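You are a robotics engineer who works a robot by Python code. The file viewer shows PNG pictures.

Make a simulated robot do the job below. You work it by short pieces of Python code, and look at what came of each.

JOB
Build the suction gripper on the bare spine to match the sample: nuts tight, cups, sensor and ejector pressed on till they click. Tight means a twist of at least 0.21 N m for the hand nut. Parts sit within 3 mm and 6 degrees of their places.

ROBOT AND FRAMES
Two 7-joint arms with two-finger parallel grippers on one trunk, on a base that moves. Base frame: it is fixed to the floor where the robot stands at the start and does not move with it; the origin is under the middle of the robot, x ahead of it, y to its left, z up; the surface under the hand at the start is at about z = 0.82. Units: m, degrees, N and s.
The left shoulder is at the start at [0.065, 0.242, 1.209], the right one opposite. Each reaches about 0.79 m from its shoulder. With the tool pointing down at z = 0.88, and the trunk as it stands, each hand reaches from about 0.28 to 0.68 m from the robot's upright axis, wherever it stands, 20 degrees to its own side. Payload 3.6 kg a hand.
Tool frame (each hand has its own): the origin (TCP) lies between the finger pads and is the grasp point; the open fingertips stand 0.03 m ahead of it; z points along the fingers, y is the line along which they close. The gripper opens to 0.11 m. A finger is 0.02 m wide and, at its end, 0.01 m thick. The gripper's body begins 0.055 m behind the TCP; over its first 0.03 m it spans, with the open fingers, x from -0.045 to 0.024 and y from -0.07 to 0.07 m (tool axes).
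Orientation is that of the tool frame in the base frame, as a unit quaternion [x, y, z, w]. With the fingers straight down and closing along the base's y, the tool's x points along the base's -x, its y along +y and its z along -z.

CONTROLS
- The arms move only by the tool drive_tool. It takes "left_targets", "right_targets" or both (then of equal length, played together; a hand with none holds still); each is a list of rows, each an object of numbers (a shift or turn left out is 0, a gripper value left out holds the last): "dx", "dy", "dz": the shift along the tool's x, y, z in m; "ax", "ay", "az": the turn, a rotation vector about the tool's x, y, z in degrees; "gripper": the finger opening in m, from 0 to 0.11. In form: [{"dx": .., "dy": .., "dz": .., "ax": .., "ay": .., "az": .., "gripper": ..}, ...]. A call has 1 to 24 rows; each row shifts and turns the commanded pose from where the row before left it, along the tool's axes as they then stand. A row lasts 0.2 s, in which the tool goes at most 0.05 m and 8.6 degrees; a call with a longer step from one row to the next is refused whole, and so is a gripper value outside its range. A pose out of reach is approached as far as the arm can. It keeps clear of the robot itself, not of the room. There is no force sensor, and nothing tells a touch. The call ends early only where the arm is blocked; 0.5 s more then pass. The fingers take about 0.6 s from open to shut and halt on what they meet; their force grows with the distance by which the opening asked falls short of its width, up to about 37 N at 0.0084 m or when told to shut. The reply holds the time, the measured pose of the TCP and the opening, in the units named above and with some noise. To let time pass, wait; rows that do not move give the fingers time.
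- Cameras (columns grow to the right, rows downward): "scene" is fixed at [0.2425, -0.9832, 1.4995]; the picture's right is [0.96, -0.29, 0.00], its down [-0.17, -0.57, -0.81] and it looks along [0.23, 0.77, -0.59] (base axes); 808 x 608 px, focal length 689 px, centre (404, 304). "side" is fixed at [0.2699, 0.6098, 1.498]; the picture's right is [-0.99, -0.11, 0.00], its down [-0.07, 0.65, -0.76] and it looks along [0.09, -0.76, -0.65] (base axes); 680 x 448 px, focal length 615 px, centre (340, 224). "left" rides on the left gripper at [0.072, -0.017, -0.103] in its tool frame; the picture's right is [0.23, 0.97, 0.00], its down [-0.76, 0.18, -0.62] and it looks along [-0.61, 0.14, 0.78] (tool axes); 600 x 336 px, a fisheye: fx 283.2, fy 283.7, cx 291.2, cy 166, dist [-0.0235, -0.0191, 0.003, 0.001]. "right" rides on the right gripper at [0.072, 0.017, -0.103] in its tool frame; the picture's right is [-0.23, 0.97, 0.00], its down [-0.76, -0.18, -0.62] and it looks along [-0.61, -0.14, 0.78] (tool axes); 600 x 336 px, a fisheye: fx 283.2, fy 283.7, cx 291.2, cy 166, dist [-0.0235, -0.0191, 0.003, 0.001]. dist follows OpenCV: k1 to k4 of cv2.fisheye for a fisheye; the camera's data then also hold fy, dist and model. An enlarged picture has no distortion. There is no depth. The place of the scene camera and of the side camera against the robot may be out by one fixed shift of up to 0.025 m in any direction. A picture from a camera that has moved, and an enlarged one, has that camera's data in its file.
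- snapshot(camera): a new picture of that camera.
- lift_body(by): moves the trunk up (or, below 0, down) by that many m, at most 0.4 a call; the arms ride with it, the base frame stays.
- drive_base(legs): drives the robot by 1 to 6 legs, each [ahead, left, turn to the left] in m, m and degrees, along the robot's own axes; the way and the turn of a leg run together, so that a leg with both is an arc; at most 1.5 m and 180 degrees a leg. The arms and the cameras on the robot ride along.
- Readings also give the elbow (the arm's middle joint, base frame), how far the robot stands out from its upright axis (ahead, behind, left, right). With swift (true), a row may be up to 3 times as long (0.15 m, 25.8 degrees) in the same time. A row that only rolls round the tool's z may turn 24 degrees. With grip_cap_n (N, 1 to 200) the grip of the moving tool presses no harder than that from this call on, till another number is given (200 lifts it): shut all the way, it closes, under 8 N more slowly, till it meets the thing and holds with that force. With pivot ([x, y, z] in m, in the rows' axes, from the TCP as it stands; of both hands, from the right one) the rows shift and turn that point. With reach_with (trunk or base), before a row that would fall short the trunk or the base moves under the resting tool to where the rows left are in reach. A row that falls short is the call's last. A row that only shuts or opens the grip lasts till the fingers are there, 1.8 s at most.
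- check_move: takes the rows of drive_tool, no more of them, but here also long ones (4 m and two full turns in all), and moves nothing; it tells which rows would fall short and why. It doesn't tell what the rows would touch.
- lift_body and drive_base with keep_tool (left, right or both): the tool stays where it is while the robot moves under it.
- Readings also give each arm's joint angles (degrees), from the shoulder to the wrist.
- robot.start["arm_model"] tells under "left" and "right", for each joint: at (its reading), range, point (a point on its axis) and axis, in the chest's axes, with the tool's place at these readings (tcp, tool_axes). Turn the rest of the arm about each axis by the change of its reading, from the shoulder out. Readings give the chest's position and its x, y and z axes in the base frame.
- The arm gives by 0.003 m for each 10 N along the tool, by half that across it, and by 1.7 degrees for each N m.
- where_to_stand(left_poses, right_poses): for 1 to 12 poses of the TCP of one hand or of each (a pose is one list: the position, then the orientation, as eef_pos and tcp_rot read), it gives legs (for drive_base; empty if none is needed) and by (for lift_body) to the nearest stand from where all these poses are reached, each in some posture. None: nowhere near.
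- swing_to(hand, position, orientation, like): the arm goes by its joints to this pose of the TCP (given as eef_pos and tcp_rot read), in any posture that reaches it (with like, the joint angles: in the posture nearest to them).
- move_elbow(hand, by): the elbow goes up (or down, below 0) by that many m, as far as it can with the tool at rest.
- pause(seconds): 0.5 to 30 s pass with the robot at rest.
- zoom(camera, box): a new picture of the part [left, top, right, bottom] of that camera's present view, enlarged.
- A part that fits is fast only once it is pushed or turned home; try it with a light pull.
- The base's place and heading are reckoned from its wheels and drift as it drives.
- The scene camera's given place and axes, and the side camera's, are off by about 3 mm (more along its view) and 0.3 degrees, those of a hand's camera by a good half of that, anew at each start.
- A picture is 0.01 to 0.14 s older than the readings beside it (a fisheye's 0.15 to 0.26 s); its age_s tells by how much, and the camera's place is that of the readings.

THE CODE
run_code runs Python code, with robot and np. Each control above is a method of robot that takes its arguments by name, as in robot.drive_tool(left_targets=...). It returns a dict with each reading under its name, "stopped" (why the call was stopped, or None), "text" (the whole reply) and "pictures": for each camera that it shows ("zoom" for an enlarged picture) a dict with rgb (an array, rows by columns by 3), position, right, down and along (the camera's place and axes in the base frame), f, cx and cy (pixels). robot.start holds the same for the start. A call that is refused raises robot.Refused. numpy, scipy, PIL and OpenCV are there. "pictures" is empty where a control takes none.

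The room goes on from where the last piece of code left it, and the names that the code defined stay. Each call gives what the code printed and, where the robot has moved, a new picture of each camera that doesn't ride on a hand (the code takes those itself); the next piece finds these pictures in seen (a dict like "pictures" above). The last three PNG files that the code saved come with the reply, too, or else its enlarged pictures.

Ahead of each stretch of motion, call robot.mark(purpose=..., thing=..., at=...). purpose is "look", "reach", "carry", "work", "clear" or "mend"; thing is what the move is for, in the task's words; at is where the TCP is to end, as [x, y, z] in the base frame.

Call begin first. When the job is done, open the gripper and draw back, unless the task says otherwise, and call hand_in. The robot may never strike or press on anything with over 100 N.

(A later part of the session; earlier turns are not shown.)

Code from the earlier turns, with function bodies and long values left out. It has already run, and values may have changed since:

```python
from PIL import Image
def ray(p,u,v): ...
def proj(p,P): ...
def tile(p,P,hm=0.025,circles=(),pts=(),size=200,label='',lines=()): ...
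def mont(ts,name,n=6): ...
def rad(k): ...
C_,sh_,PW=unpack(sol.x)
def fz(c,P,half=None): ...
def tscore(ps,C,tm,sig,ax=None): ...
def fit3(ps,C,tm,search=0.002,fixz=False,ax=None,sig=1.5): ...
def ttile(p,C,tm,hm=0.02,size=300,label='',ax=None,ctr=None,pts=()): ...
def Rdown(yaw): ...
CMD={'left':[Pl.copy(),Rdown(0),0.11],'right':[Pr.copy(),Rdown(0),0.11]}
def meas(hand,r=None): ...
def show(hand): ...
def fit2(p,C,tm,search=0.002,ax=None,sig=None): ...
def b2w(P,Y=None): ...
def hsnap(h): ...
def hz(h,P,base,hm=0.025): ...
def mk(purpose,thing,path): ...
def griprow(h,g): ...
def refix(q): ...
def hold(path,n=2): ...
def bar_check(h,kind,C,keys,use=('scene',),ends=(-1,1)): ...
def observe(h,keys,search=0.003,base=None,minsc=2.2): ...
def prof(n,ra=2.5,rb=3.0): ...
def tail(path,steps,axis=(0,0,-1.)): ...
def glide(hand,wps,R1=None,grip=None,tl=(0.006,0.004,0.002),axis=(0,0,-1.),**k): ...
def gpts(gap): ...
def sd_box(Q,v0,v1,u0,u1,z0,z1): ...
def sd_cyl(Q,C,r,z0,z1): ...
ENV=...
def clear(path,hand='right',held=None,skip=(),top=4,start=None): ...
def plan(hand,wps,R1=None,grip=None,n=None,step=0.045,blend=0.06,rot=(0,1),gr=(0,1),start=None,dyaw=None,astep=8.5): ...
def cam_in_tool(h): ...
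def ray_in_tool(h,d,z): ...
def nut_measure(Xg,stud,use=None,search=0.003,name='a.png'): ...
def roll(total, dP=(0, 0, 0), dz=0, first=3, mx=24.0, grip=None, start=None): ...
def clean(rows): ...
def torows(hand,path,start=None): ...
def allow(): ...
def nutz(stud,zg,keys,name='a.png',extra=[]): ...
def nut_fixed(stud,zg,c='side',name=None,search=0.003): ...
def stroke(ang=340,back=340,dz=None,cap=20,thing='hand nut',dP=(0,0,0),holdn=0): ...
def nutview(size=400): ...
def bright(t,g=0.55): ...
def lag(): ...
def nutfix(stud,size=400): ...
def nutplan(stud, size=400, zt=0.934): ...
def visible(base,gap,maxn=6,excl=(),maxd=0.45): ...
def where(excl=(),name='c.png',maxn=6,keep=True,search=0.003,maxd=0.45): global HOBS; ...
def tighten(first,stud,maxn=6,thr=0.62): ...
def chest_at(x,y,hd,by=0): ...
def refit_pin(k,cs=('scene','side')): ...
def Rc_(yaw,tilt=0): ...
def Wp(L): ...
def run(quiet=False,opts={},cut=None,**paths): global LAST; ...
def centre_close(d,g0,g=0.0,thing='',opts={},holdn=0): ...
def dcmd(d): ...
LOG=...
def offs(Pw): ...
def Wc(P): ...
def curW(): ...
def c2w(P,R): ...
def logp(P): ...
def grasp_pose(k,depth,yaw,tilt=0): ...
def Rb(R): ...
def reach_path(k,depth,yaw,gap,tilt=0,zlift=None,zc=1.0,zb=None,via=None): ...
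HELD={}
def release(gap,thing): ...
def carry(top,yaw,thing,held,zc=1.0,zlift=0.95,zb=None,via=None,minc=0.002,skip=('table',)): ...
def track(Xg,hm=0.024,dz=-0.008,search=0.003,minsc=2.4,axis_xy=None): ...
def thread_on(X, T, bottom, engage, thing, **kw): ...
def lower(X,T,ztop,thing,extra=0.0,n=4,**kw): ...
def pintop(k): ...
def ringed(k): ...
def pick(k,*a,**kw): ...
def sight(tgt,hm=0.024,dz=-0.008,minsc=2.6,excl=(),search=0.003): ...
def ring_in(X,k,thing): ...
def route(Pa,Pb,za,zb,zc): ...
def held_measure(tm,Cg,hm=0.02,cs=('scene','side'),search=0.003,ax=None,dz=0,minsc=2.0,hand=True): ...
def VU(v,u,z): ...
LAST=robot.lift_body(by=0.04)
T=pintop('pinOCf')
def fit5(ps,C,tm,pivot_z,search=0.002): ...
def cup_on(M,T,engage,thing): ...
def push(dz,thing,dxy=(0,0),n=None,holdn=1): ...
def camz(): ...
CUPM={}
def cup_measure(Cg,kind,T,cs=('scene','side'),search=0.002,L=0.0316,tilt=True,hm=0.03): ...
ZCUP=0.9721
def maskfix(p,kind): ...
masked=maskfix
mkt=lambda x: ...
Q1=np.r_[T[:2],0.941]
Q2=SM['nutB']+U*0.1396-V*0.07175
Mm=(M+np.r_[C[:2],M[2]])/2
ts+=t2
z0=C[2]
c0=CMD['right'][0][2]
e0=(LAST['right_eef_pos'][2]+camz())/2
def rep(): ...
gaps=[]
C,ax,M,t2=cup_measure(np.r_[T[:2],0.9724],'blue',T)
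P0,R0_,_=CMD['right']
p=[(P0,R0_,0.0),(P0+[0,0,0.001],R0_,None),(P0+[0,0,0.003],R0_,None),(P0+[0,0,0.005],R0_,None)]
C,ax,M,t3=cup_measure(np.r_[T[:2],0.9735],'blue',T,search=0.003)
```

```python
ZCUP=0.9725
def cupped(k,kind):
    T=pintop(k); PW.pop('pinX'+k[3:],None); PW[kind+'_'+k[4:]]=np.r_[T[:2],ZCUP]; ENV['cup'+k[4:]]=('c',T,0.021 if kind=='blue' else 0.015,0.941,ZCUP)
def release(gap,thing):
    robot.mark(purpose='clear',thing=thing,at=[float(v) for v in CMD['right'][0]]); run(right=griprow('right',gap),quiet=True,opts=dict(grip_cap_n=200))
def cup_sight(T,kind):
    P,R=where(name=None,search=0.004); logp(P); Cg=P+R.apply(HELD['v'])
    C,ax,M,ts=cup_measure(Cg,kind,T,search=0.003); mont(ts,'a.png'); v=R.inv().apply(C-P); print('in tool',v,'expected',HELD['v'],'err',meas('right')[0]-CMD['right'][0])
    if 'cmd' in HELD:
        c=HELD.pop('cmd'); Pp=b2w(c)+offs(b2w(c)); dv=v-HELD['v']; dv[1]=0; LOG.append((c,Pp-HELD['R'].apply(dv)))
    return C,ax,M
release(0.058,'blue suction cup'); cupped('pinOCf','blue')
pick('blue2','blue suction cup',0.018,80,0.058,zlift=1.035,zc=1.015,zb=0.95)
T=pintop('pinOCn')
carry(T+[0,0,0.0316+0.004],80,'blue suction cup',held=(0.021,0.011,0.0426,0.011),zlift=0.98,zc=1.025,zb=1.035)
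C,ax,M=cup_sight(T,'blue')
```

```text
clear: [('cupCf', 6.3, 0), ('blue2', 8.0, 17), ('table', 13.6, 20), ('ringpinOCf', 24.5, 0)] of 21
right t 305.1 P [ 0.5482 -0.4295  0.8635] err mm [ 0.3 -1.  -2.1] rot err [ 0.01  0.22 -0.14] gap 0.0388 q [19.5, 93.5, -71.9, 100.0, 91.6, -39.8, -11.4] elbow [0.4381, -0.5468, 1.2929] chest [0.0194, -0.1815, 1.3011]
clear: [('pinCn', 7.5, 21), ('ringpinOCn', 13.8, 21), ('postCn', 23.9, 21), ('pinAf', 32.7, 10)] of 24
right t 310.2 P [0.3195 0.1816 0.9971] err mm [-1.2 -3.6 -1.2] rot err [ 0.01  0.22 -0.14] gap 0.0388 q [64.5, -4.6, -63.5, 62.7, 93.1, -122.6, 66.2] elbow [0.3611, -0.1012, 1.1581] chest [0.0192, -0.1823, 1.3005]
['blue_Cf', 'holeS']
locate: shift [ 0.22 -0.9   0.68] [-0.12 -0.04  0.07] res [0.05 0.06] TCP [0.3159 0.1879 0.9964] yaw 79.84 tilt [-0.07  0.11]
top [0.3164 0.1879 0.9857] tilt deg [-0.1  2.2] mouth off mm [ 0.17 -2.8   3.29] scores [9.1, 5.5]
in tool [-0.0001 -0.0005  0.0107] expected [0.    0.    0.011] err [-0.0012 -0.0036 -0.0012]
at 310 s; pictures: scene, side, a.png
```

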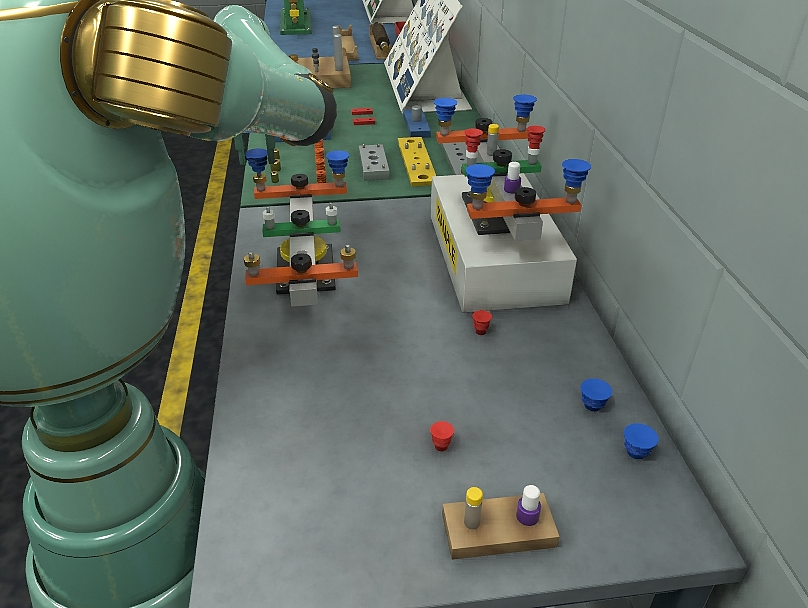

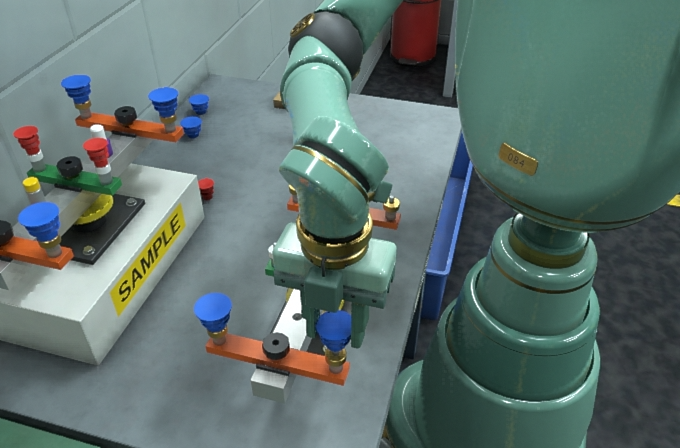

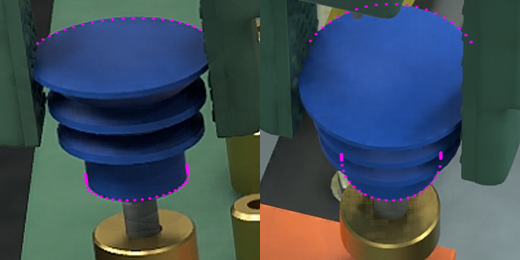

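```python
def cup_in(C,M,k,kind,press=0.011,cs=('scene','side')):
    T=pintop(k); thing=kind+' suction cup'; R0_=CMD['right'][1]; ts=[]
    mid=lambda C,M:np.r_[M[0],(M[1]+C[1])/2,M[2]]
    Mm=mid(C,M)
    if np.linalg.norm((T-Mm)[:2])>0.0016:
        d=dcmd(T-Mm); P0=CMD['right'][0]; dz=min(0,-(Mm[2]-T[2]-0.0018))
        p=hold([(P0+[d[0]*.5,d[1]*.5,dz*.3],R0_,None),(P0+[d[0]*.85,d[1]*.85,dz*.6],R0_,None),(P0+[d[0]*.9,d[1]*.9,dz],R0_,None)],1)
        mk('carry',thing,p); run(right=p,quiet=True); C,ax,M,t=cup_measure(np.r_[T[:2],C[2]+dz],kind,T,cs); ts+=t; Mm=mid(C,M)
        if np.linalg.norm((T-Mm)[:2])>0.002: mont(ts,'a.png'); raise RuntimeError('still off')
    zn=CMD['right'][0][2]-(C[2]-ZCUP)          # the aim at which the cup would just sit home
    dz=cup_on(Mm,T,0.005,thing); C,ax,M,t=cup_measure(np.r_[T[:2],C[2]+dz+0.001],kind,T,cs); ts+=t
    if T[2]-M[2]<0.002: mont(ts,'a.png'); raise RuntimeError('not on')
    return press_home(T,kind,zn,press,ts,cs,dxy=dcmd(T-mid(C,M))[:2]*0.6)
def press_home(T,kind,zn,press,ts,cs,dxy=(0,0)):
    thing=kind+' suction cup'
    push(zn-press-CMD['right'][0][2],thing,dxy=dxy,n=6,holdn=1); C,ax,M,t=cup_measure(np.r_[T[:2],ZCUP],kind,T,cs); ts+=t; z1=C[2]
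    print('pressed: above seat %.2f'%((z1-ZCUP)*1e3),'err',np.round((meas('right')[0]-CMD['right'][0])*1e3,1),LAST['right_finger_gap'])
    push(zn+0.0022-CMD['right'][0][2],thing,n=4,holdn=2); C,ax,M,t=cup_measure(np.r_[T[:2],ZCUP+0.001],kind,T,cs,search=0.003); ts+=t
    print('pulled: rose %.2f'%((C[2]-z1)*1e3),'err',np.round((meas('right')[0]-CMD['right'][0])*1e3,1)); mont(ts,'a.png',4)
    return abs(C[2]-z1)<0.0004 and abs(z1-ZCUP)<0.0006,zn
ok,zn=cup_in(C,M,'pinOCn','blue'); print(ok)
```

```text
top [0.3168 0.191  0.9849] tilt deg [-0.2  2. ] mouth off mm [0.68 0.39 2.47] scores [9.1, 5.4]
top [0.3163 0.1902 0.9763] tilt deg [0.3 0.9] mouth off mm [-0.13  0.14 -6.06] scores [9.2, 5.3]
top [0.3165 0.1897 0.9725] tilt deg [0.3 0.9] mouth off mm [ 0.09 -0.33 -9.91] scores [9.6, 5.2]
pressed: above seat -0.01 err [-0.5 -1.  11.4] 0.0388
top [0.3165 0.1898 0.9725] tilt deg [0.2 1. ] mouth off mm [ 0.11 -0.37 -9.9 ] scores [9.6, 5.2]
pulled: rose 0.01 err [-0.4 -1.  -1.7]
True
at 315 s; pictures: scene, side, a.png
```

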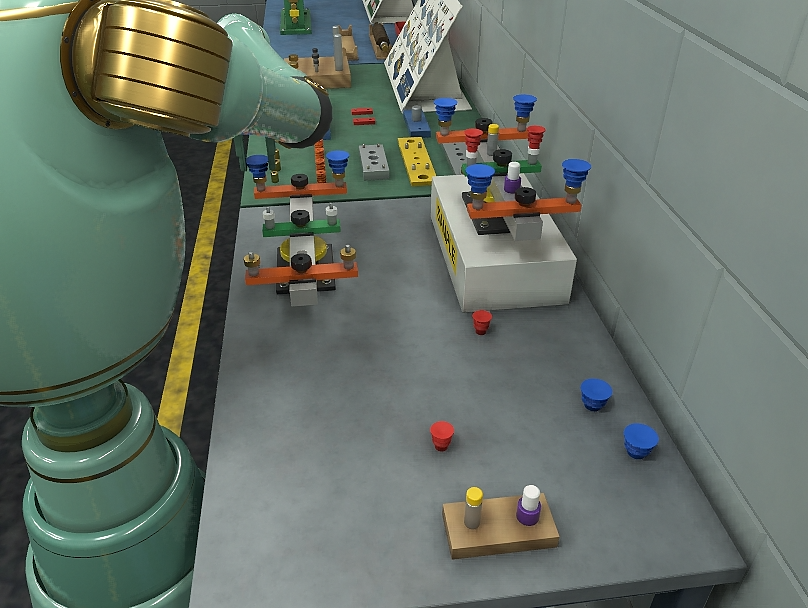

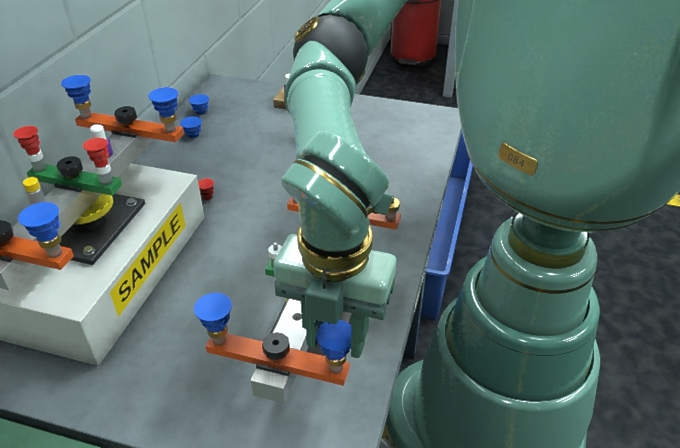

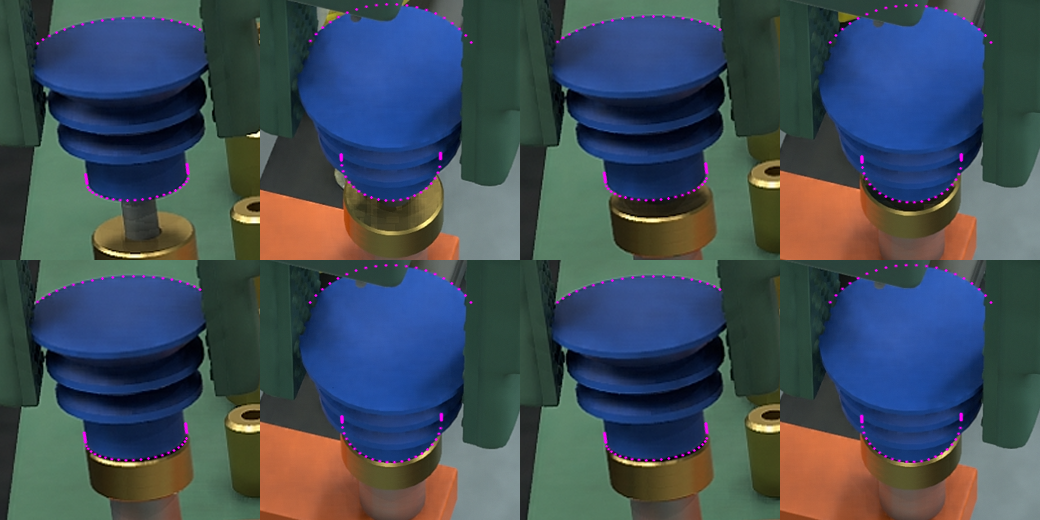

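```python
push(0.0014,'blue suction cup',n=1,holdn=1); C,ax,M,t=cup_measure(np.r_[T[:2],ZCUP+0.001],'blue',T,search=0.003); show('right')
assert C[2]<ZCUP+0.0004
def cup_in(C,M,k,kind,press=0.011,cs=('scene','side')):
    T=pintop(k); thing=kind+' suction cup'; R0_=CMD['right'][1]; ts=[]
    mid=lambda C,M:np.r_[M[0],(M[1]+C[1])/2,M[2]]
    Mm=mid(C,M)
    if np.linalg.norm((T-Mm)[:2])>0.0016:
        d=dcmd(T-Mm); P0=CMD['right'][0]; dz=min(0,-(Mm[2]-T[2]-0.0018))
        p=hold([(P0+[d[0]*.5,d[1]*.5,dz*.3],R0_,None),(P0+[d[0]*.8,d[1]*.8,dz*.6],R0_,None),(P0+[d[0]*.85,d[1]*.85,dz],R0_,None)],1)
        mk('carry',thing,p); run(right=p,quiet=True); C,ax,M,t=cup_measure(np.r_[T[:2],C[2]+dz],kind,T,cs); ts+=t; Mm=mid(C,M)
        if np.linalg.norm((T-Mm)[:2])>0.002: mont(ts,'a.png'); raise RuntimeError('still off')
    zn=CMD['right'][0][2]-(C[2]-ZCUP)
    dz=cup_on(Mm,T,0.005,thing); C,ax,M,t=cup_measure(np.r_[T[:2],C[2]+dz+0.001],kind,T,cs); ts+=t
    if T[2]-M[2]<0.002: mont(ts,'a.png'); raise RuntimeError('not on')
    zn2=CMD['right'][0][2]-(C[2]-ZCUP); print('neutral diff %.2f'%((zn2-zn)*1e3))
    return press_home(T,kind,max(zn,zn2),press,ts,cs,dxy=dcmd(T-mid(C,M))[:2]*0.6)
release(0.056,'blue suction cup'); cupped('pinOCn','blue')
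P0=curW(); G,R=grasp_pose('red1',0.018,80,-10); up=R.apply([0,0,-1])
pick('red1','red suction cup',0.018,80,0.046,tilt=-10,via=[np.r_[P0[:2],1.04],VU(0.46,-0.14,1.01),G+up*0.08+VU(-0.02,-0.035,0),G+up*0.035,G],minc=0.002)
T=pintop('pinGBf'); P0=curW(); top=T+[0,0,0.0316+0.004]; hov=top-R.apply(HELD['v'])
carry(top,80,'red suction cup',held=(0.015,0.011,0.0426,0.009),via=[P0+up*0.06+VU(0,-0.01,0),VU(0.50,-0.16,0.99),VU(0.45,-0.06,1.025),hov+VU(0.003,-0.01,0.035),hov])
C,ax,M=cup_sight(T,'red')
```

```text
top [0.3164 0.1897 0.9725] tilt deg [0.1 1. ] mouth off mm [ 0.14 -0.37 -9.89] scores [9.5, 5.2]
right t 315.6 P [0.3196 0.1851 0.9849] err mm [-0.4 -1.  -3.1] rot err [ 0.07 -0.03 -0.14] gap 0.0388 q [63.8, -5.5, -63.9, 60.5, 90.5, -120.2, 63.9] elbow [0.3557, -0.1017, 1.156] chest [0.0203, -0.1821, 1.3011]
clear: [('cupCn', 6.1, 0), ('red1', 8.0, 16), ('table', 11.8, 19), ('ringpinOCn', 24.5, 0)] of 20
right t 321.6 P [ 0.5918 -0.2273  0.8633] err mm [-0.1 -0.6 -2.9] rot err [0.02 0.08 0.22] gap 0.027 q [16.7, 64.1, -36.3, 91.4, 86.0, -72.2, 2.1] elbow [0.4427, -0.4878, 1.1571] chest [0.019, -0.1816, 1.301]
clear: [('pinBf', 3.4, 15), ('ringpinGBf', 12.2, 15), ('postBf', 22.2, 15), ('samplespine', 28.1, 0)] of 18
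right t 325.3 P [0.4162 0.0195 0.9986] err mm [-0.3 -0.6 -1.2] rot err [0.02 0.08 0.22] gap 0.027 q [47.9, 31.8, -52.6, 108.5, 93.8, -122.7, 65.9] elbow [0.4533, -0.2891, 1.1148] chest [0.0192, -0.1818, 1.3005]
['pinXGBn', 'holeS']
locate: shift [-0.46 -1.09 -0.28] [-0.01 -0.01  0.08] res [0.05 0.04] TCP [0.4146 0.0256 0.9979] yaw 80.21 tilt [ 9.83 -1.53]
top [0.4149 0.0317 0.9878] tilt deg [-0.6  2.1] mouth off mm [ 0.24 -0.54  5.7 ] scores [6.4, 9.3]
in tool [-0.0043  0.0007  0.011 ] expected [-0.0031 -0.      0.0113] err [-0.0003 -0.0006 -0.0012]
at 325 s; pictures: scene, side, a.png
```

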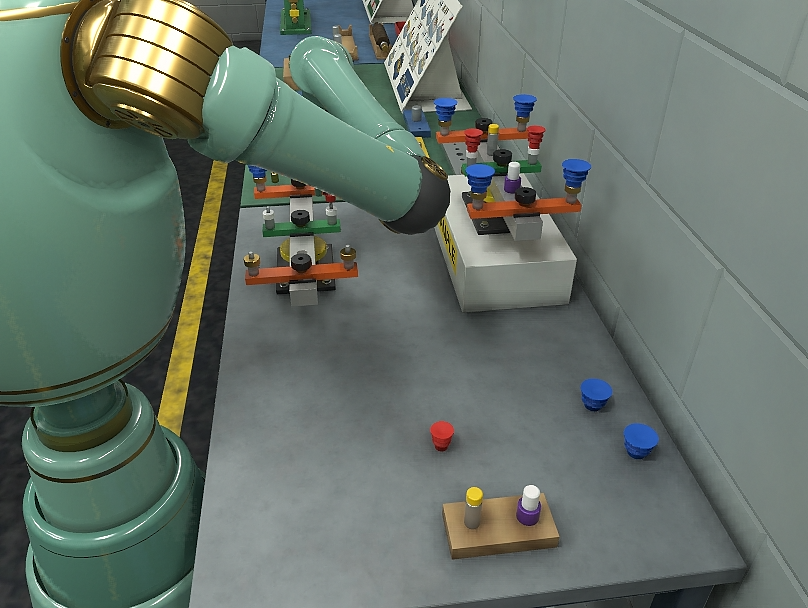

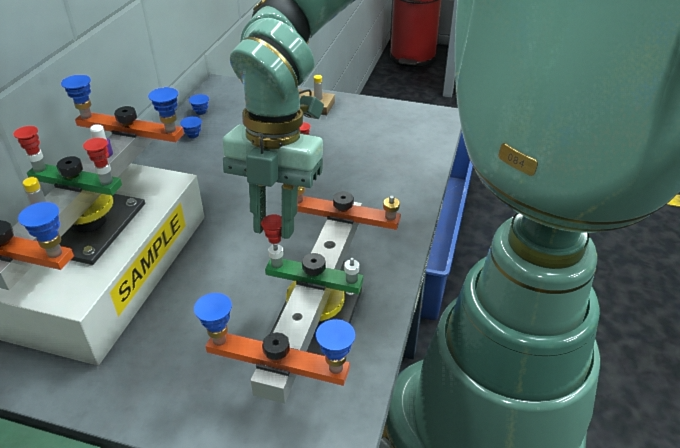

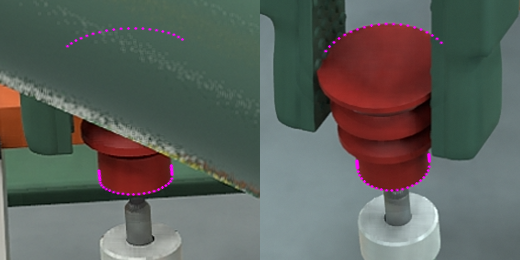

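```python
def cup_measure(Cg,kind,T,cs=('scene','side'),search=0.002,L=0.0316,tilt=True,hm=0.03):
    tm=CUPM[kind]; ps=[masked(hz('right',Cg-[0,0,L/2],hsnap('right'),0.036) if c=='right' else fz(c,Cg-[0,0,L/2]),kind) for c in cs]
    if tilt: C,ax=fit5(ps,Cg,tm,-L/2,search)
    else: C,ax=fit3(ps,Cg,tm,search),np.array([0,0,1.])
    sc=[round(float(tscore([p],C,tm,1.5,ax)),1) for p in ps]
    if min(sc)<4.0:
        p=ps[int(np.argmax(sc))]; Xc,s=fit2(p,Cg,tm,0.004); o,dv=ray(p,*proj(p,Xc)); C=o+dv*((Cg[:2]-o[:2])@dv[:2])/(dv[:2]@dv[:2]); ax=np.array([0,0,1.]); print('ONE CAMERA',end=' ')
    M=C-ax*L
    print('top',C,'tilt deg',np.round(np.degrees(ax[:2]),1),'mouth off mm',np.round((M-T)*1e3,2),'scores',sc)
    return C,ax,M,[ttile(dict(p,rgb=p['orig']),C,tm,hm=hm,size=220,ctr=C-[0,0,L*0.6],ax=ax) for p in ps]
ok,zn=cup_in(C,M,'pinGBf','red'); print(ok)
```

```text
top [0.4147 0.0317 0.9773] tilt deg [-0.2  2.1] mouth off mm [-0.18 -0.5  -4.83] scores [6.4, 9.2]
neutral diff -0.18
top [0.4145 0.0314 0.9724] tilt deg [-1.2  0.9] mouth off mm [ 0.23 -0.19 -9.76] scores [6.6, 9.2]
pressed: above seat -0.12 err [-0.6 -1.2 10.3] 0.027
top [0.4145 0.0314 0.9724] tilt deg [-1.2  1. ] mouth off mm [ 0.24 -0.22 -9.73] scores [6.6, 9.2]
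pulled: rose 0.03 err [-0.6 -1.  -2.8]
True
at 329 s; pictures: scene, side, a.png
```

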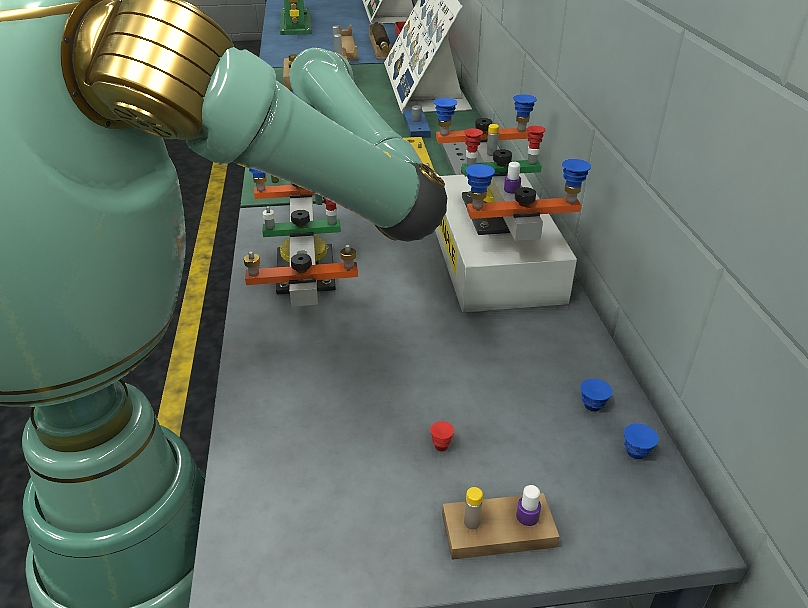

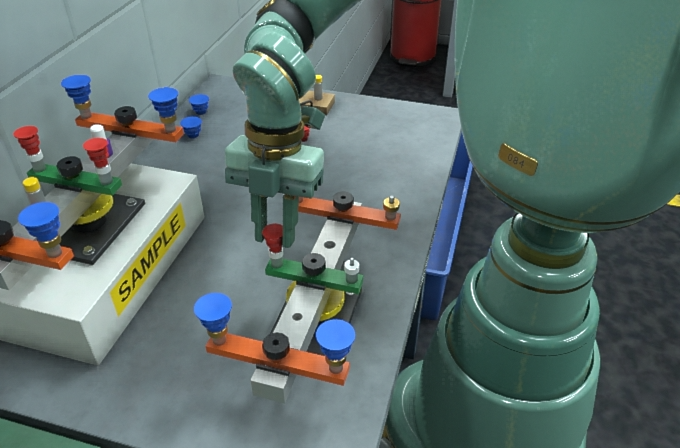

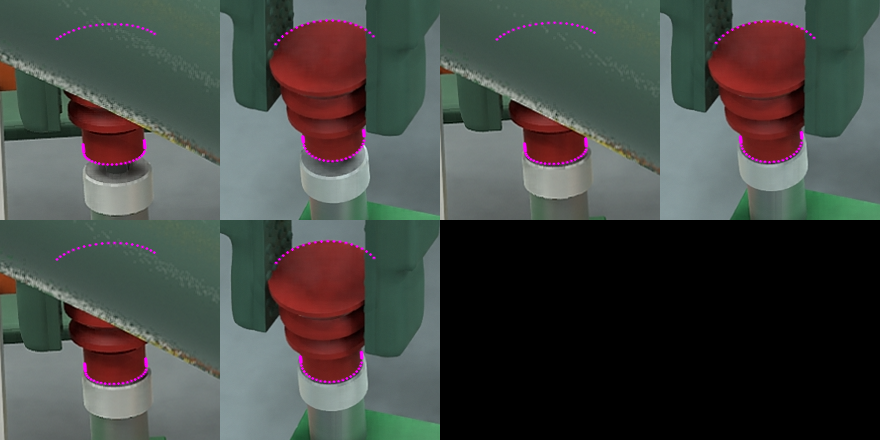

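```python
release(0.046,'red suction cup'); cupped('pinGBf','red')
pick('red2','red suction cup',0.018,80,0.046,zlift=1.035,zc=1.0,zb=0.94)
T=pintop('pinGBn'); P0=curW(); top=T+[0,0,0.0316+0.004]; hov=top-Rdown(80).apply(HELD['v'])
carry(top,80,'red suction cup',held=(0.015,0.011,0.0426,0.009),via=[P0+[0.002,0,0.07],[0.47,-0.21,1.01],VU(0.35,-0.01,1.035),hov+[0,-0.003,0.035],hov])
C,ax,M=cup_sight(T,'red')
```

```text
clear: [('cupBf', 7.4, 1), ('red2', 8.0, 17), ('table', 13.6, 17), ('pinBf', 19.5, 0)] of 18
right t 334.4 P [ 0.4515 -0.4237  0.8637] err mm [-0.6  1.  -1.8] rot err [-0.09 -0.01  0.02] gap 0.0269 q [6.9, 97.7, -71.5, 118.4, 57.3, -33.6, 22.7] elbow [0.435, -0.5495, 1.3117] chest [0.0193, -0.181, 1.3004]
clear: [('pinBn', 5.8, 17), ('ringpinGBn', 13.8, 17), ('postBn', 23.8, 17), ('pinAf', 32.3, 8)] of 20
right t 338.5 P [0.316  0.0421 0.999 ] err mm [ 1.  -2.  -1.1] rot err [ 0.06 -0.19  0.02] gap 0.0269 q [55.8, 19.0, -66.4, 105.7, 107.5, -135.5, 91.2] elbow [0.4314, -0.2105, 1.1226] chest [0.0193, -0.1818, 1.3008]
['red_Bf']
locate: shift [ 0.05 -0.71 -0.2 ] [-0.02  0.01 -0.02] res [0.01] TCP [0.3129 0.0481 0.9991] yaw 79.98 tilt [ 0.12 -0.03]
top [0.3129 0.0477 0.988 ] tilt deg [-0.9  1.9] mouth off mm [ 0.52 -1.39  5.62] scores [9.9, 9.4]
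in tool [ 0.0004 -0.0001  0.0111] expected [0.    0.    0.011] err [ 0.001  -0.002  -0.0011]
at 339 s; pictures: scene, side, a.png
```

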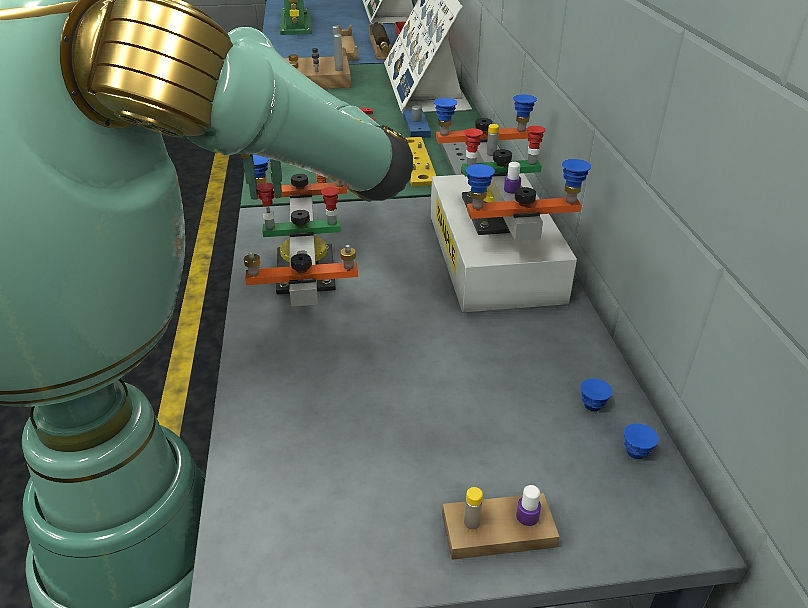

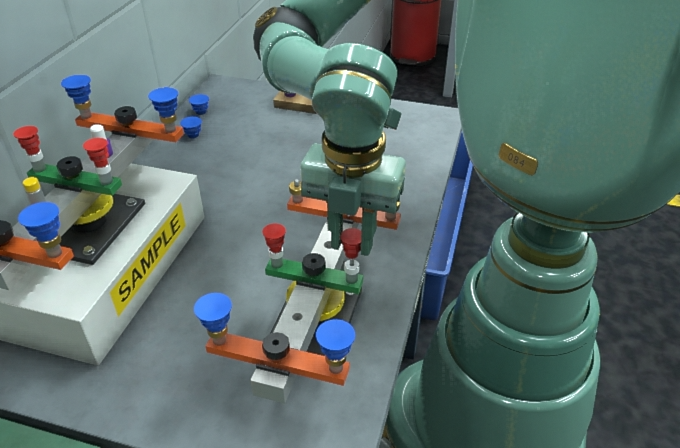

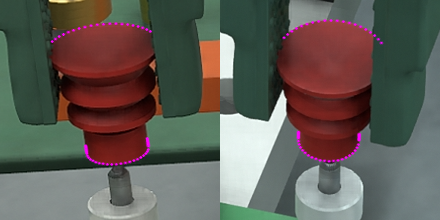

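```python
ok,zn=cup_in(C,M,'pinGBn','red'); print(ok); Image.open('a.png').save('b.png')
assert ok
release(0.046,'red suction cup'); cupped('pinGBn','red')
P0=curW(); G,R=grasp_pose('blue3',0.018,80)
pick('blue3','blue suction cup',0.018,80,0.058,via=[np.r_[P0[:2],1.04],VU(0.47,-0.14,1.015),G+VU(-0.01,0.005,0.09),G])
T=pintop('pinOAn'); P0=curW(); top=T+[0,0,0.0316+0.003]; hov=top-Rdown(80).apply(HELD['v'])
carry(top,80,'blue suction cup',held=(0.021,0.011,0.0426,0.011),via=[P0+VU(-0.003,0,0.07),VU(0.53,-0.17,1.01),VU(0.39,-0.055,1.025),hov+VU(0.005,0.006,0.03),hov])
C,ax,M=cup_sight(T,'blue')
```

```text
top [0.3129 0.0486 0.9771] tilt deg [-0.6  1.7] mouth off mm [ 0.41 -0.32 -5.26] scores [9.1, 9.4]
neutral diff 0.26
top [0.3126 0.0485 0.9725] tilt deg [-0.4  1.1] mouth off mm [ 0.01 -0.11 -9.89] scores [9.1, 9.2]
pressed: above seat 0.01 err [ 0.4 -1.4  9.5] 0.0269
top [0.3126 0.0487 0.9756] tilt deg [-0.6  1.3] mouth off mm [ 0.08 -0.03 -6.83] scores [9.0, 9.3]
pulled: rose 3.05 err [ 1.  -0.9 -0.6]
False
Traceback (most recent call last):
  File "code102", line 3, in <module>
    assert ok
           ^^
AssertionError
at 343 s; pictures: scene, side, a.png, b.png
```

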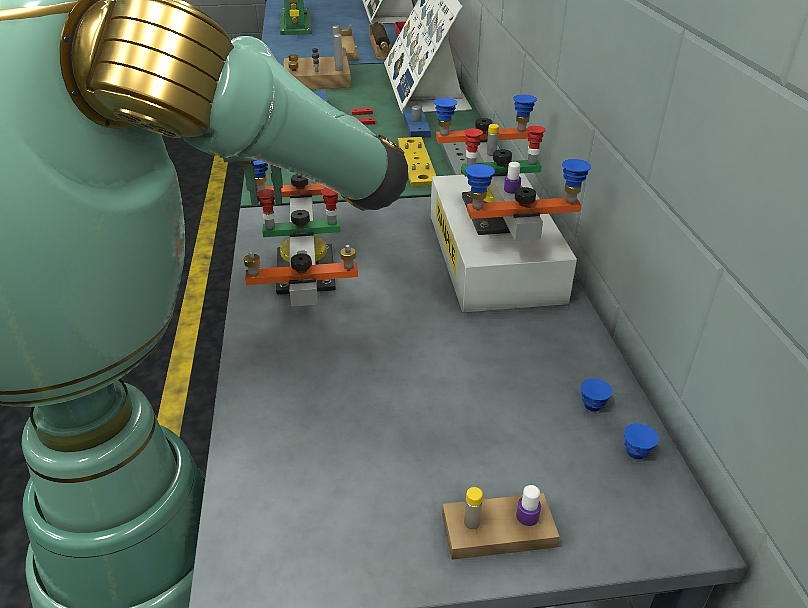

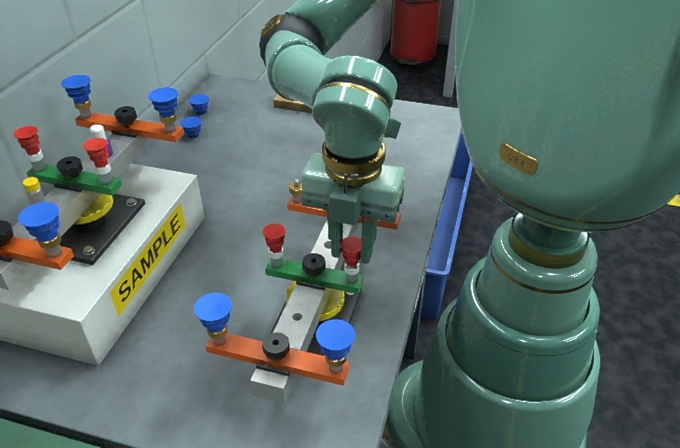

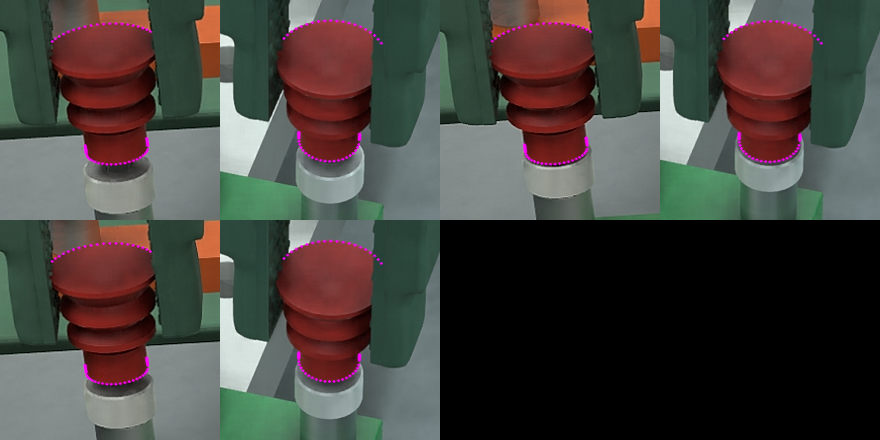

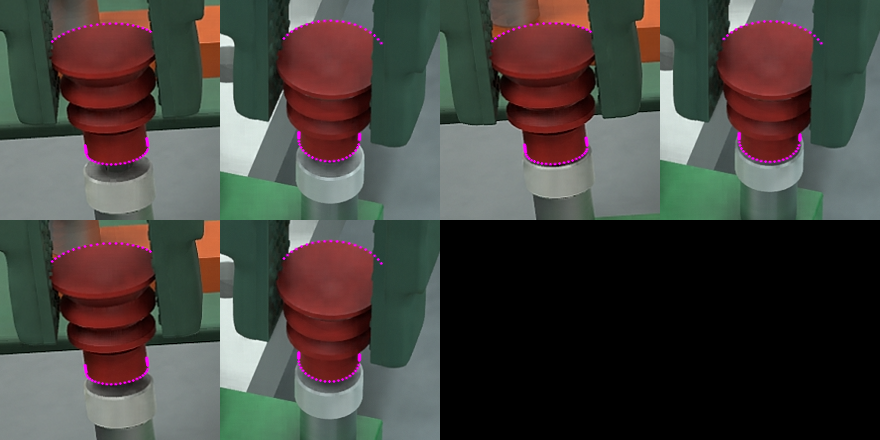

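```python
def redo(k,kind):
    T=pintop(k); P0=CMD['right'][0]; p=hold(plan('right',[P0+[0,0,0.009]],n=3),1); mk('mend',kind+' suction cup',p); run(right=p,quiet=True)
    C,ax,M,t=cup_measure(np.r_[T[:2],0.9848],kind,T,search=0.003)
    return cup_in(C,M,k,kind)
ok,zn=redo('pinGBn','red'); print(ok)
```

```text
top [0.3128 0.0496 0.9832] tilt deg [-0.5  2.6] mouth off mm [0.21 0.1  0.86] scores [9.9, 9.4]
top [0.3122 0.0477 0.9804] tilt deg [-0.4  1.9] mouth off mm [-0.39 -1.31 -2.  ] scores [9.2, 9.4]
Traceback (most recent call last):
  File "code103", line 6, in <module>
    ok,zn=redo('pinGBn','red'); print(ok)
          ~~~~^^^^^^^^^^^^^^^^
  File "code103", line 5, in redo
    return cup_in(C,M,k,kind)
  File "code99", line 15, in cup_in
    if T[2]-M[2]<0.002: mont(ts,'a.png'); raise RuntimeError('not on')
                                          ^^^^^^^^^^^^^^^^^^^^^^^^^^^^
RuntimeError: not on
at 345 s; pictures: scene, side, a.png
```

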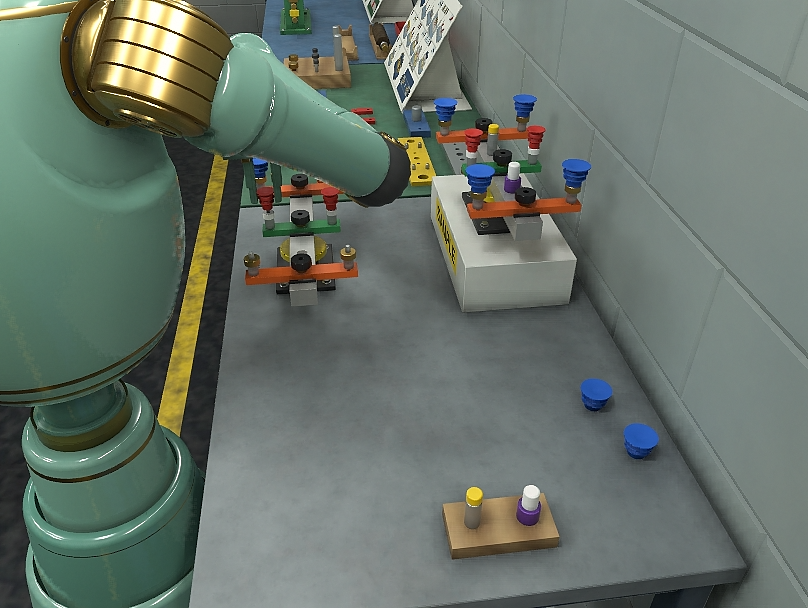

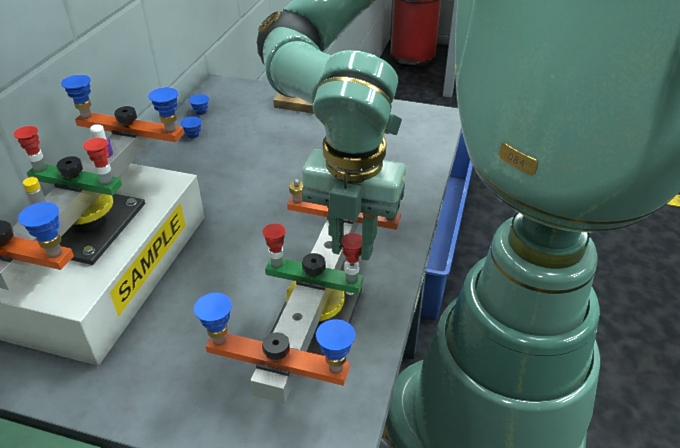

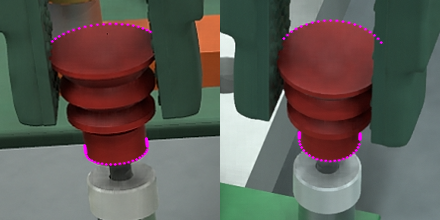

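```python
T=pintop('pinGBn'); push(-0.0005,'red suction cup',dxy=(0.0003,0.0010),n=2,holdn=1)
C,ax,M,ts=cup_measure(np.r_[T[:2],0.978],'red',T,search=0.003)
assert T[2]-M[2]>0.003
ok,zn=press_home(T,'red',zn,0.011,ts,('scene','side')); print(ok)
```

```text
top [0.3124 0.0485 0.978 ] tilt deg [-0.5  1.8] mouth off mm [-0.11 -0.45 -4.42] scores [9.1, 9.4]
top [0.3126 0.0485 0.9725] tilt deg [-0.4  1.1] mouth off mm [ 0.01 -0.12 -9.88] scores [9.1, 9.3]
pressed: above seat 0.01 err [ 0.9 -1.8  9.7] 0.0269
top [0.3127 0.0485 0.9725] tilt deg [-0.2  1.2] mouth off mm [-0.01 -0.16 -9.9 ] scores [9.1, 9.1]
pulled: rose -0.02 err [ 1.  -1.8 -3.5]
True
at 348 s; pictures: scene, side, a.png
```

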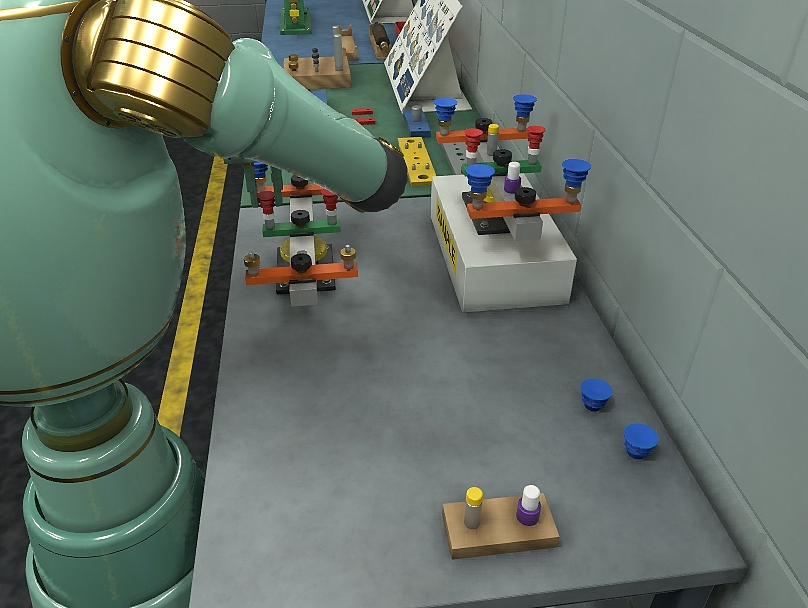

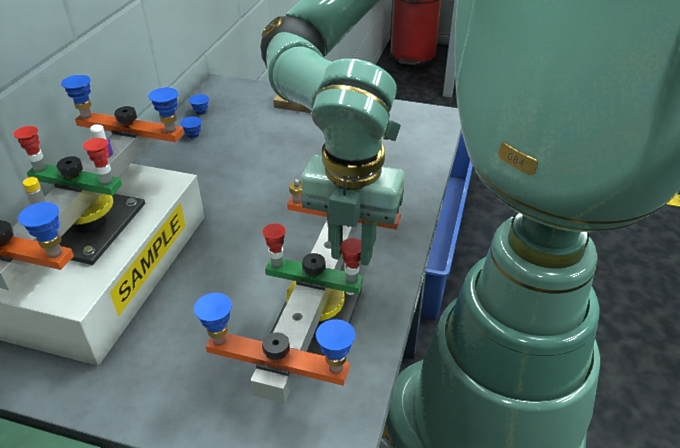

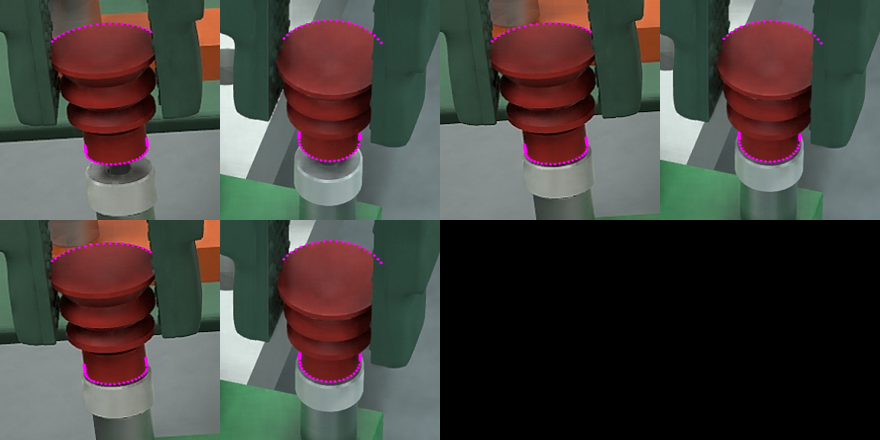

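```python
release(0.046,'red suction cup'); cupped('pinGBn','red')
P0=curW(); G,R=grasp_pose('blue3',0.018,80)
pick('blue3','blue suction cup',0.018,80,0.058,via=[np.r_[P0[:2],1.04],VU(0.47,-0.14,1.015),G+VU(-0.01,0.005,0.09),G])
T=pintop('pinOAn'); P0=curW(); top=T+[0,0,0.0316+0.003]; hov=top-Rdown(80).apply(HELD['v'])
carry(top,80,'blue suction cup',held=(0.021,0.011,0.0426,0.011),via=[P0+VU(-0.003,0,0.07),VU(0.53,-0.17,1.01),VU(0.39,-0.055,1.025),hov+VU(0.005,0.006,0.03),hov])
C,ax,M=cup_sight(T,'blue')
```

```text
clear: [('blue3', 7.2, 16), ('cupBn', 7.3, 0), ('table', 13.7, 19), ('ringpinGBn', 20.2, 0)] of 20
right t 354.2 P [ 0.6763 -0.4173  0.865 ] err mm [ 0.5  1.4 -0.9] rot err [-0.16  0.07  0.02] gap 0.0389 q [13.5, 73.9, -36.8, 65.5, 104.6, -70.1, -31.0] elbow [0.4467, -0.5132, 1.2025] chest [0.0197, -0.1819, 1.3014]
clear: [('pinAn', 7.1, 18), ('ringpinOAn', 12.8, 18), ('postAn', 23.0, 18), ('wall', 28.9, 0)] of 21
right t 358.5 P [ 0.2684 -0.087   0.9979] err mm [-0.9  2.2 -1.2] rot err [ 0.07 -0.03  0.18] gap 0.0389 q [48.9, 33.9, -72.2, 136.2, 109.9, -138.8, 110.4] elbow [0.4545, -0.2994, 1.1122] chest [0.0184, -0.1821, 1.3011]
['pinXOAf']
locate: shift [ 0.68 -0.47  0.5 ] [-0.02 -0.05 -0.03] res [0.01] TCP [ 0.2701 -0.0834  0.9969] yaw 79.96 tilt [ 0.1  -0.02]
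top [ 0.2695 -0.083   0.9852] tilt deg [ 0.3 -0.2] mouth off mm [0.16 2.71 2.82] scores [9.5, 8.8]
in tool [-0.0003  0.0006  0.0117] expected [0.    0.    0.011] err [-0.0009  0.0022 -0.0012]
at 359 s; pictures: scene, side, a.png
```

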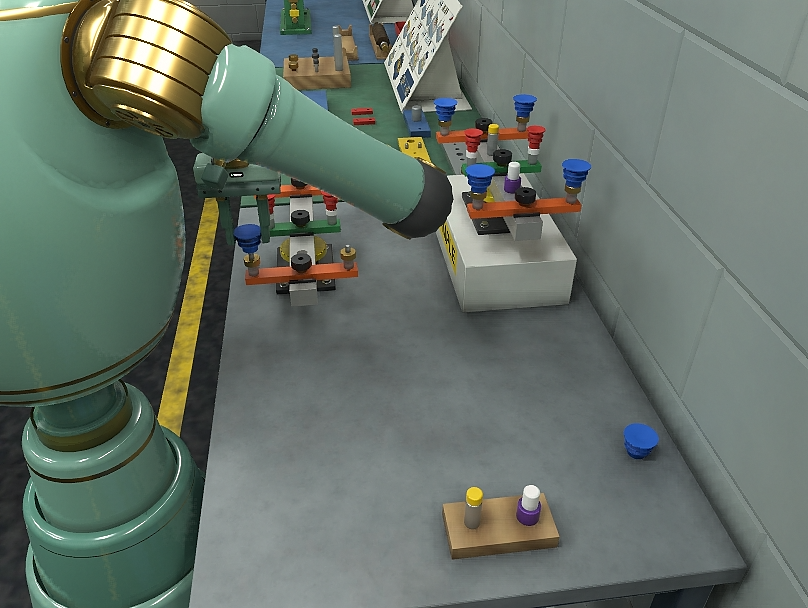

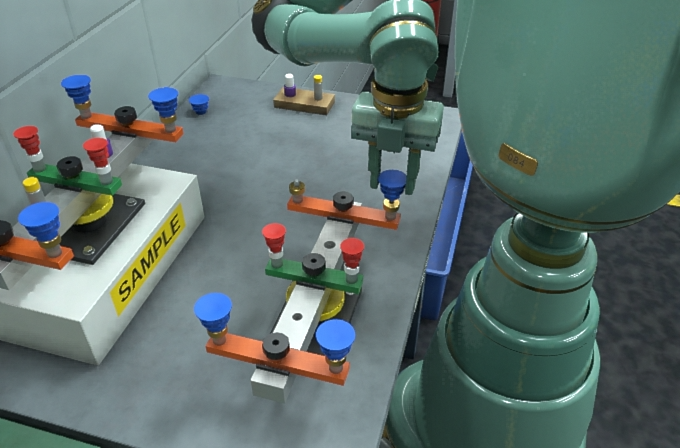

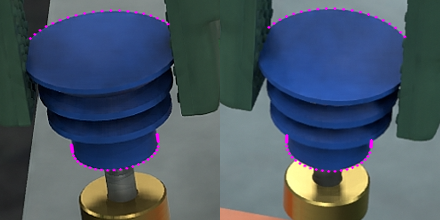

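```python
ok,zn=cup_in(C,M,'pinOAn','blue'); print(ok)
```

```text
top [ 0.269  -0.0861  0.9845] tilt deg [0.  0.4] mouth off mm [-0.24 -0.7   2.13] scores [9.5, 8.9]
top [ 0.2693 -0.0855  0.9783] tilt deg [0.3 0.4] mouth off mm [-0.05 -0.08 -4.08] scores [9.3, 8.9]
neutral diff -0.92
top [ 0.2692 -0.0856  0.9725] tilt deg [-0.   0.3] mouth off mm [ 0.01 -0.19 -9.93] scores [9.5, 9.5]
pressed: above seat -0.03 err [-0.9 -1.1 10. ] 0.0389
top [ 0.2696 -0.0861  0.9749] tilt deg [ 0.2 -0. ] mouth off mm [ 0.22 -0.44 -7.5 ] scores [9.4, 9.4]
pulled: rose 2.44 err [ 0.  -0.5 -0.6]
False
at 363 s; pictures: scene, side, a.png
```

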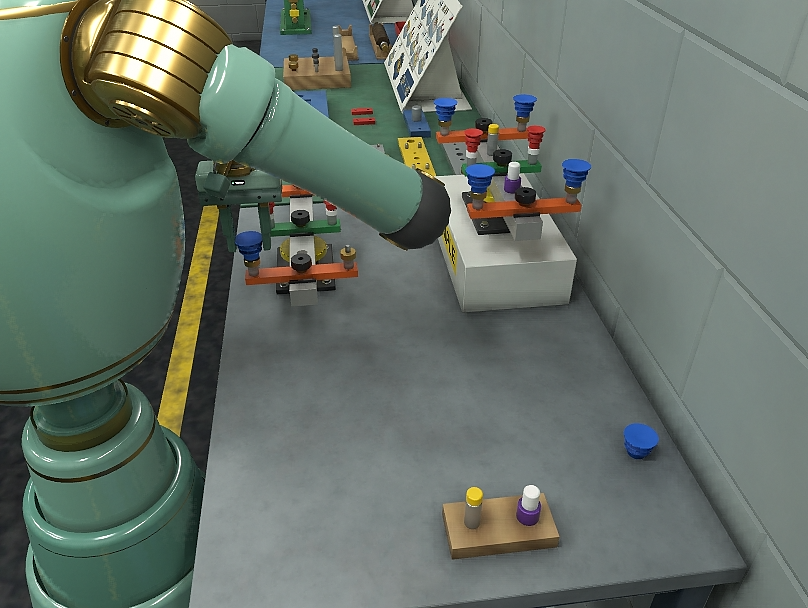

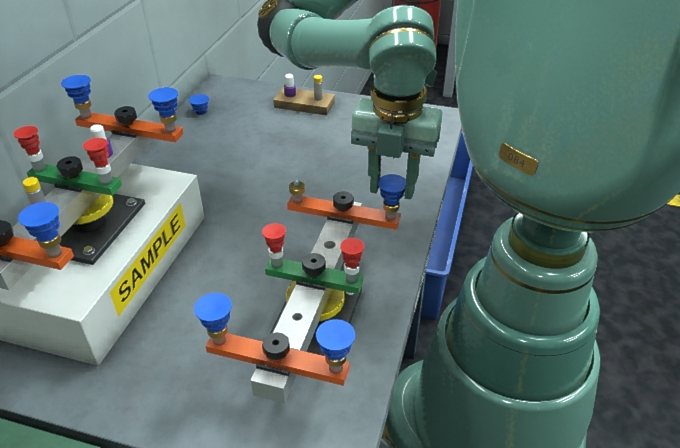

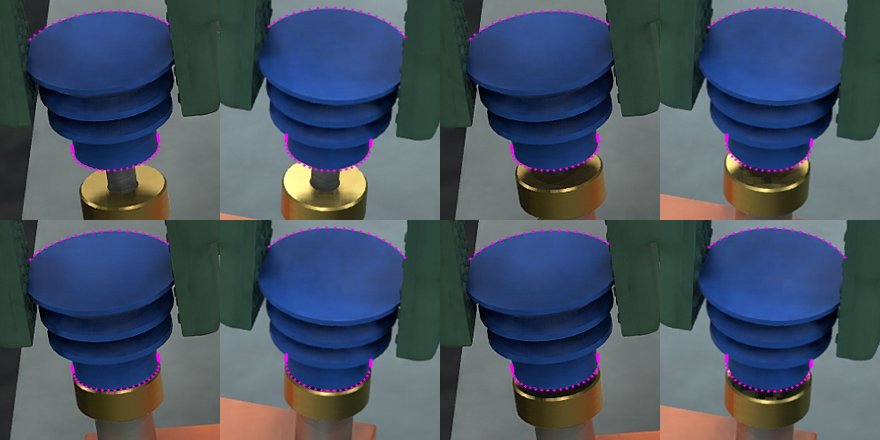

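```python
def redo(k,kind,zn):
    T=pintop(k); thing=kind+' suction cup'; P0=CMD['right'][0]; p=hold(plan('right',[P0+[0,0,0.0098]],n=3),1); mk('mend',thing,p); run(right=p,quiet=True)
    C,ax,M,ts=cup_measure(np.r_[T[:2],0.9845],kind,T,search=0.003)
    Mm=np.r_[M[0],(M[1]+C[1])/2,M[2]]; Mm[:2]=T[:2]+(Mm-T)[:2]*0.55
    dz=cup_on(Mm,T,0.0055,thing); C,ax,M,t=cup_measure(np.r_[T[:2],C[2]+dz+0.001],kind,T,search=0.003); ts+=t
    if T[2]-M[2]<0.002: mont(ts,'a.png'); raise RuntimeError('not on')
    return press_home(T,kind,zn,0.011,ts,('scene','side'),dxy=dcmd(T-np.r_[M[0],(M[1]+C[1])/2,M[2]])[:2]*0.6)
ok,zn=redo('pinOAn','blue',zn); print(ok)
```

```text
top [ 0.2698 -0.0861  0.9841] tilt deg [0.1 0.6] mouth off mm [ 0.51 -0.82  1.7 ] scores [9.5, 8.8]
top [ 0.2695 -0.0858  0.9778] tilt deg [0.1 0.5] mouth off mm [ 0.26 -0.47 -4.58] scores [9.3, 9.0]
top [ 0.2692 -0.0856  0.9725] tilt deg [-0.1  0.3] mouth off mm [ 0.02 -0.16 -9.93] scores [9.5, 9.5]
pressed: above seat -0.03 err [-1.  -0.4 10.2] 0.0389
top [ 0.2694 -0.0852  0.9769] tilt deg [0.  0.6] mouth off mm [ 0.14  0.08 -5.49] scores [9.4, 9.1]
pulled: rose 4.44 err [ 0.4 -0.4  0.5]
False
at 368 s; pictures: scene, side, a.png
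```

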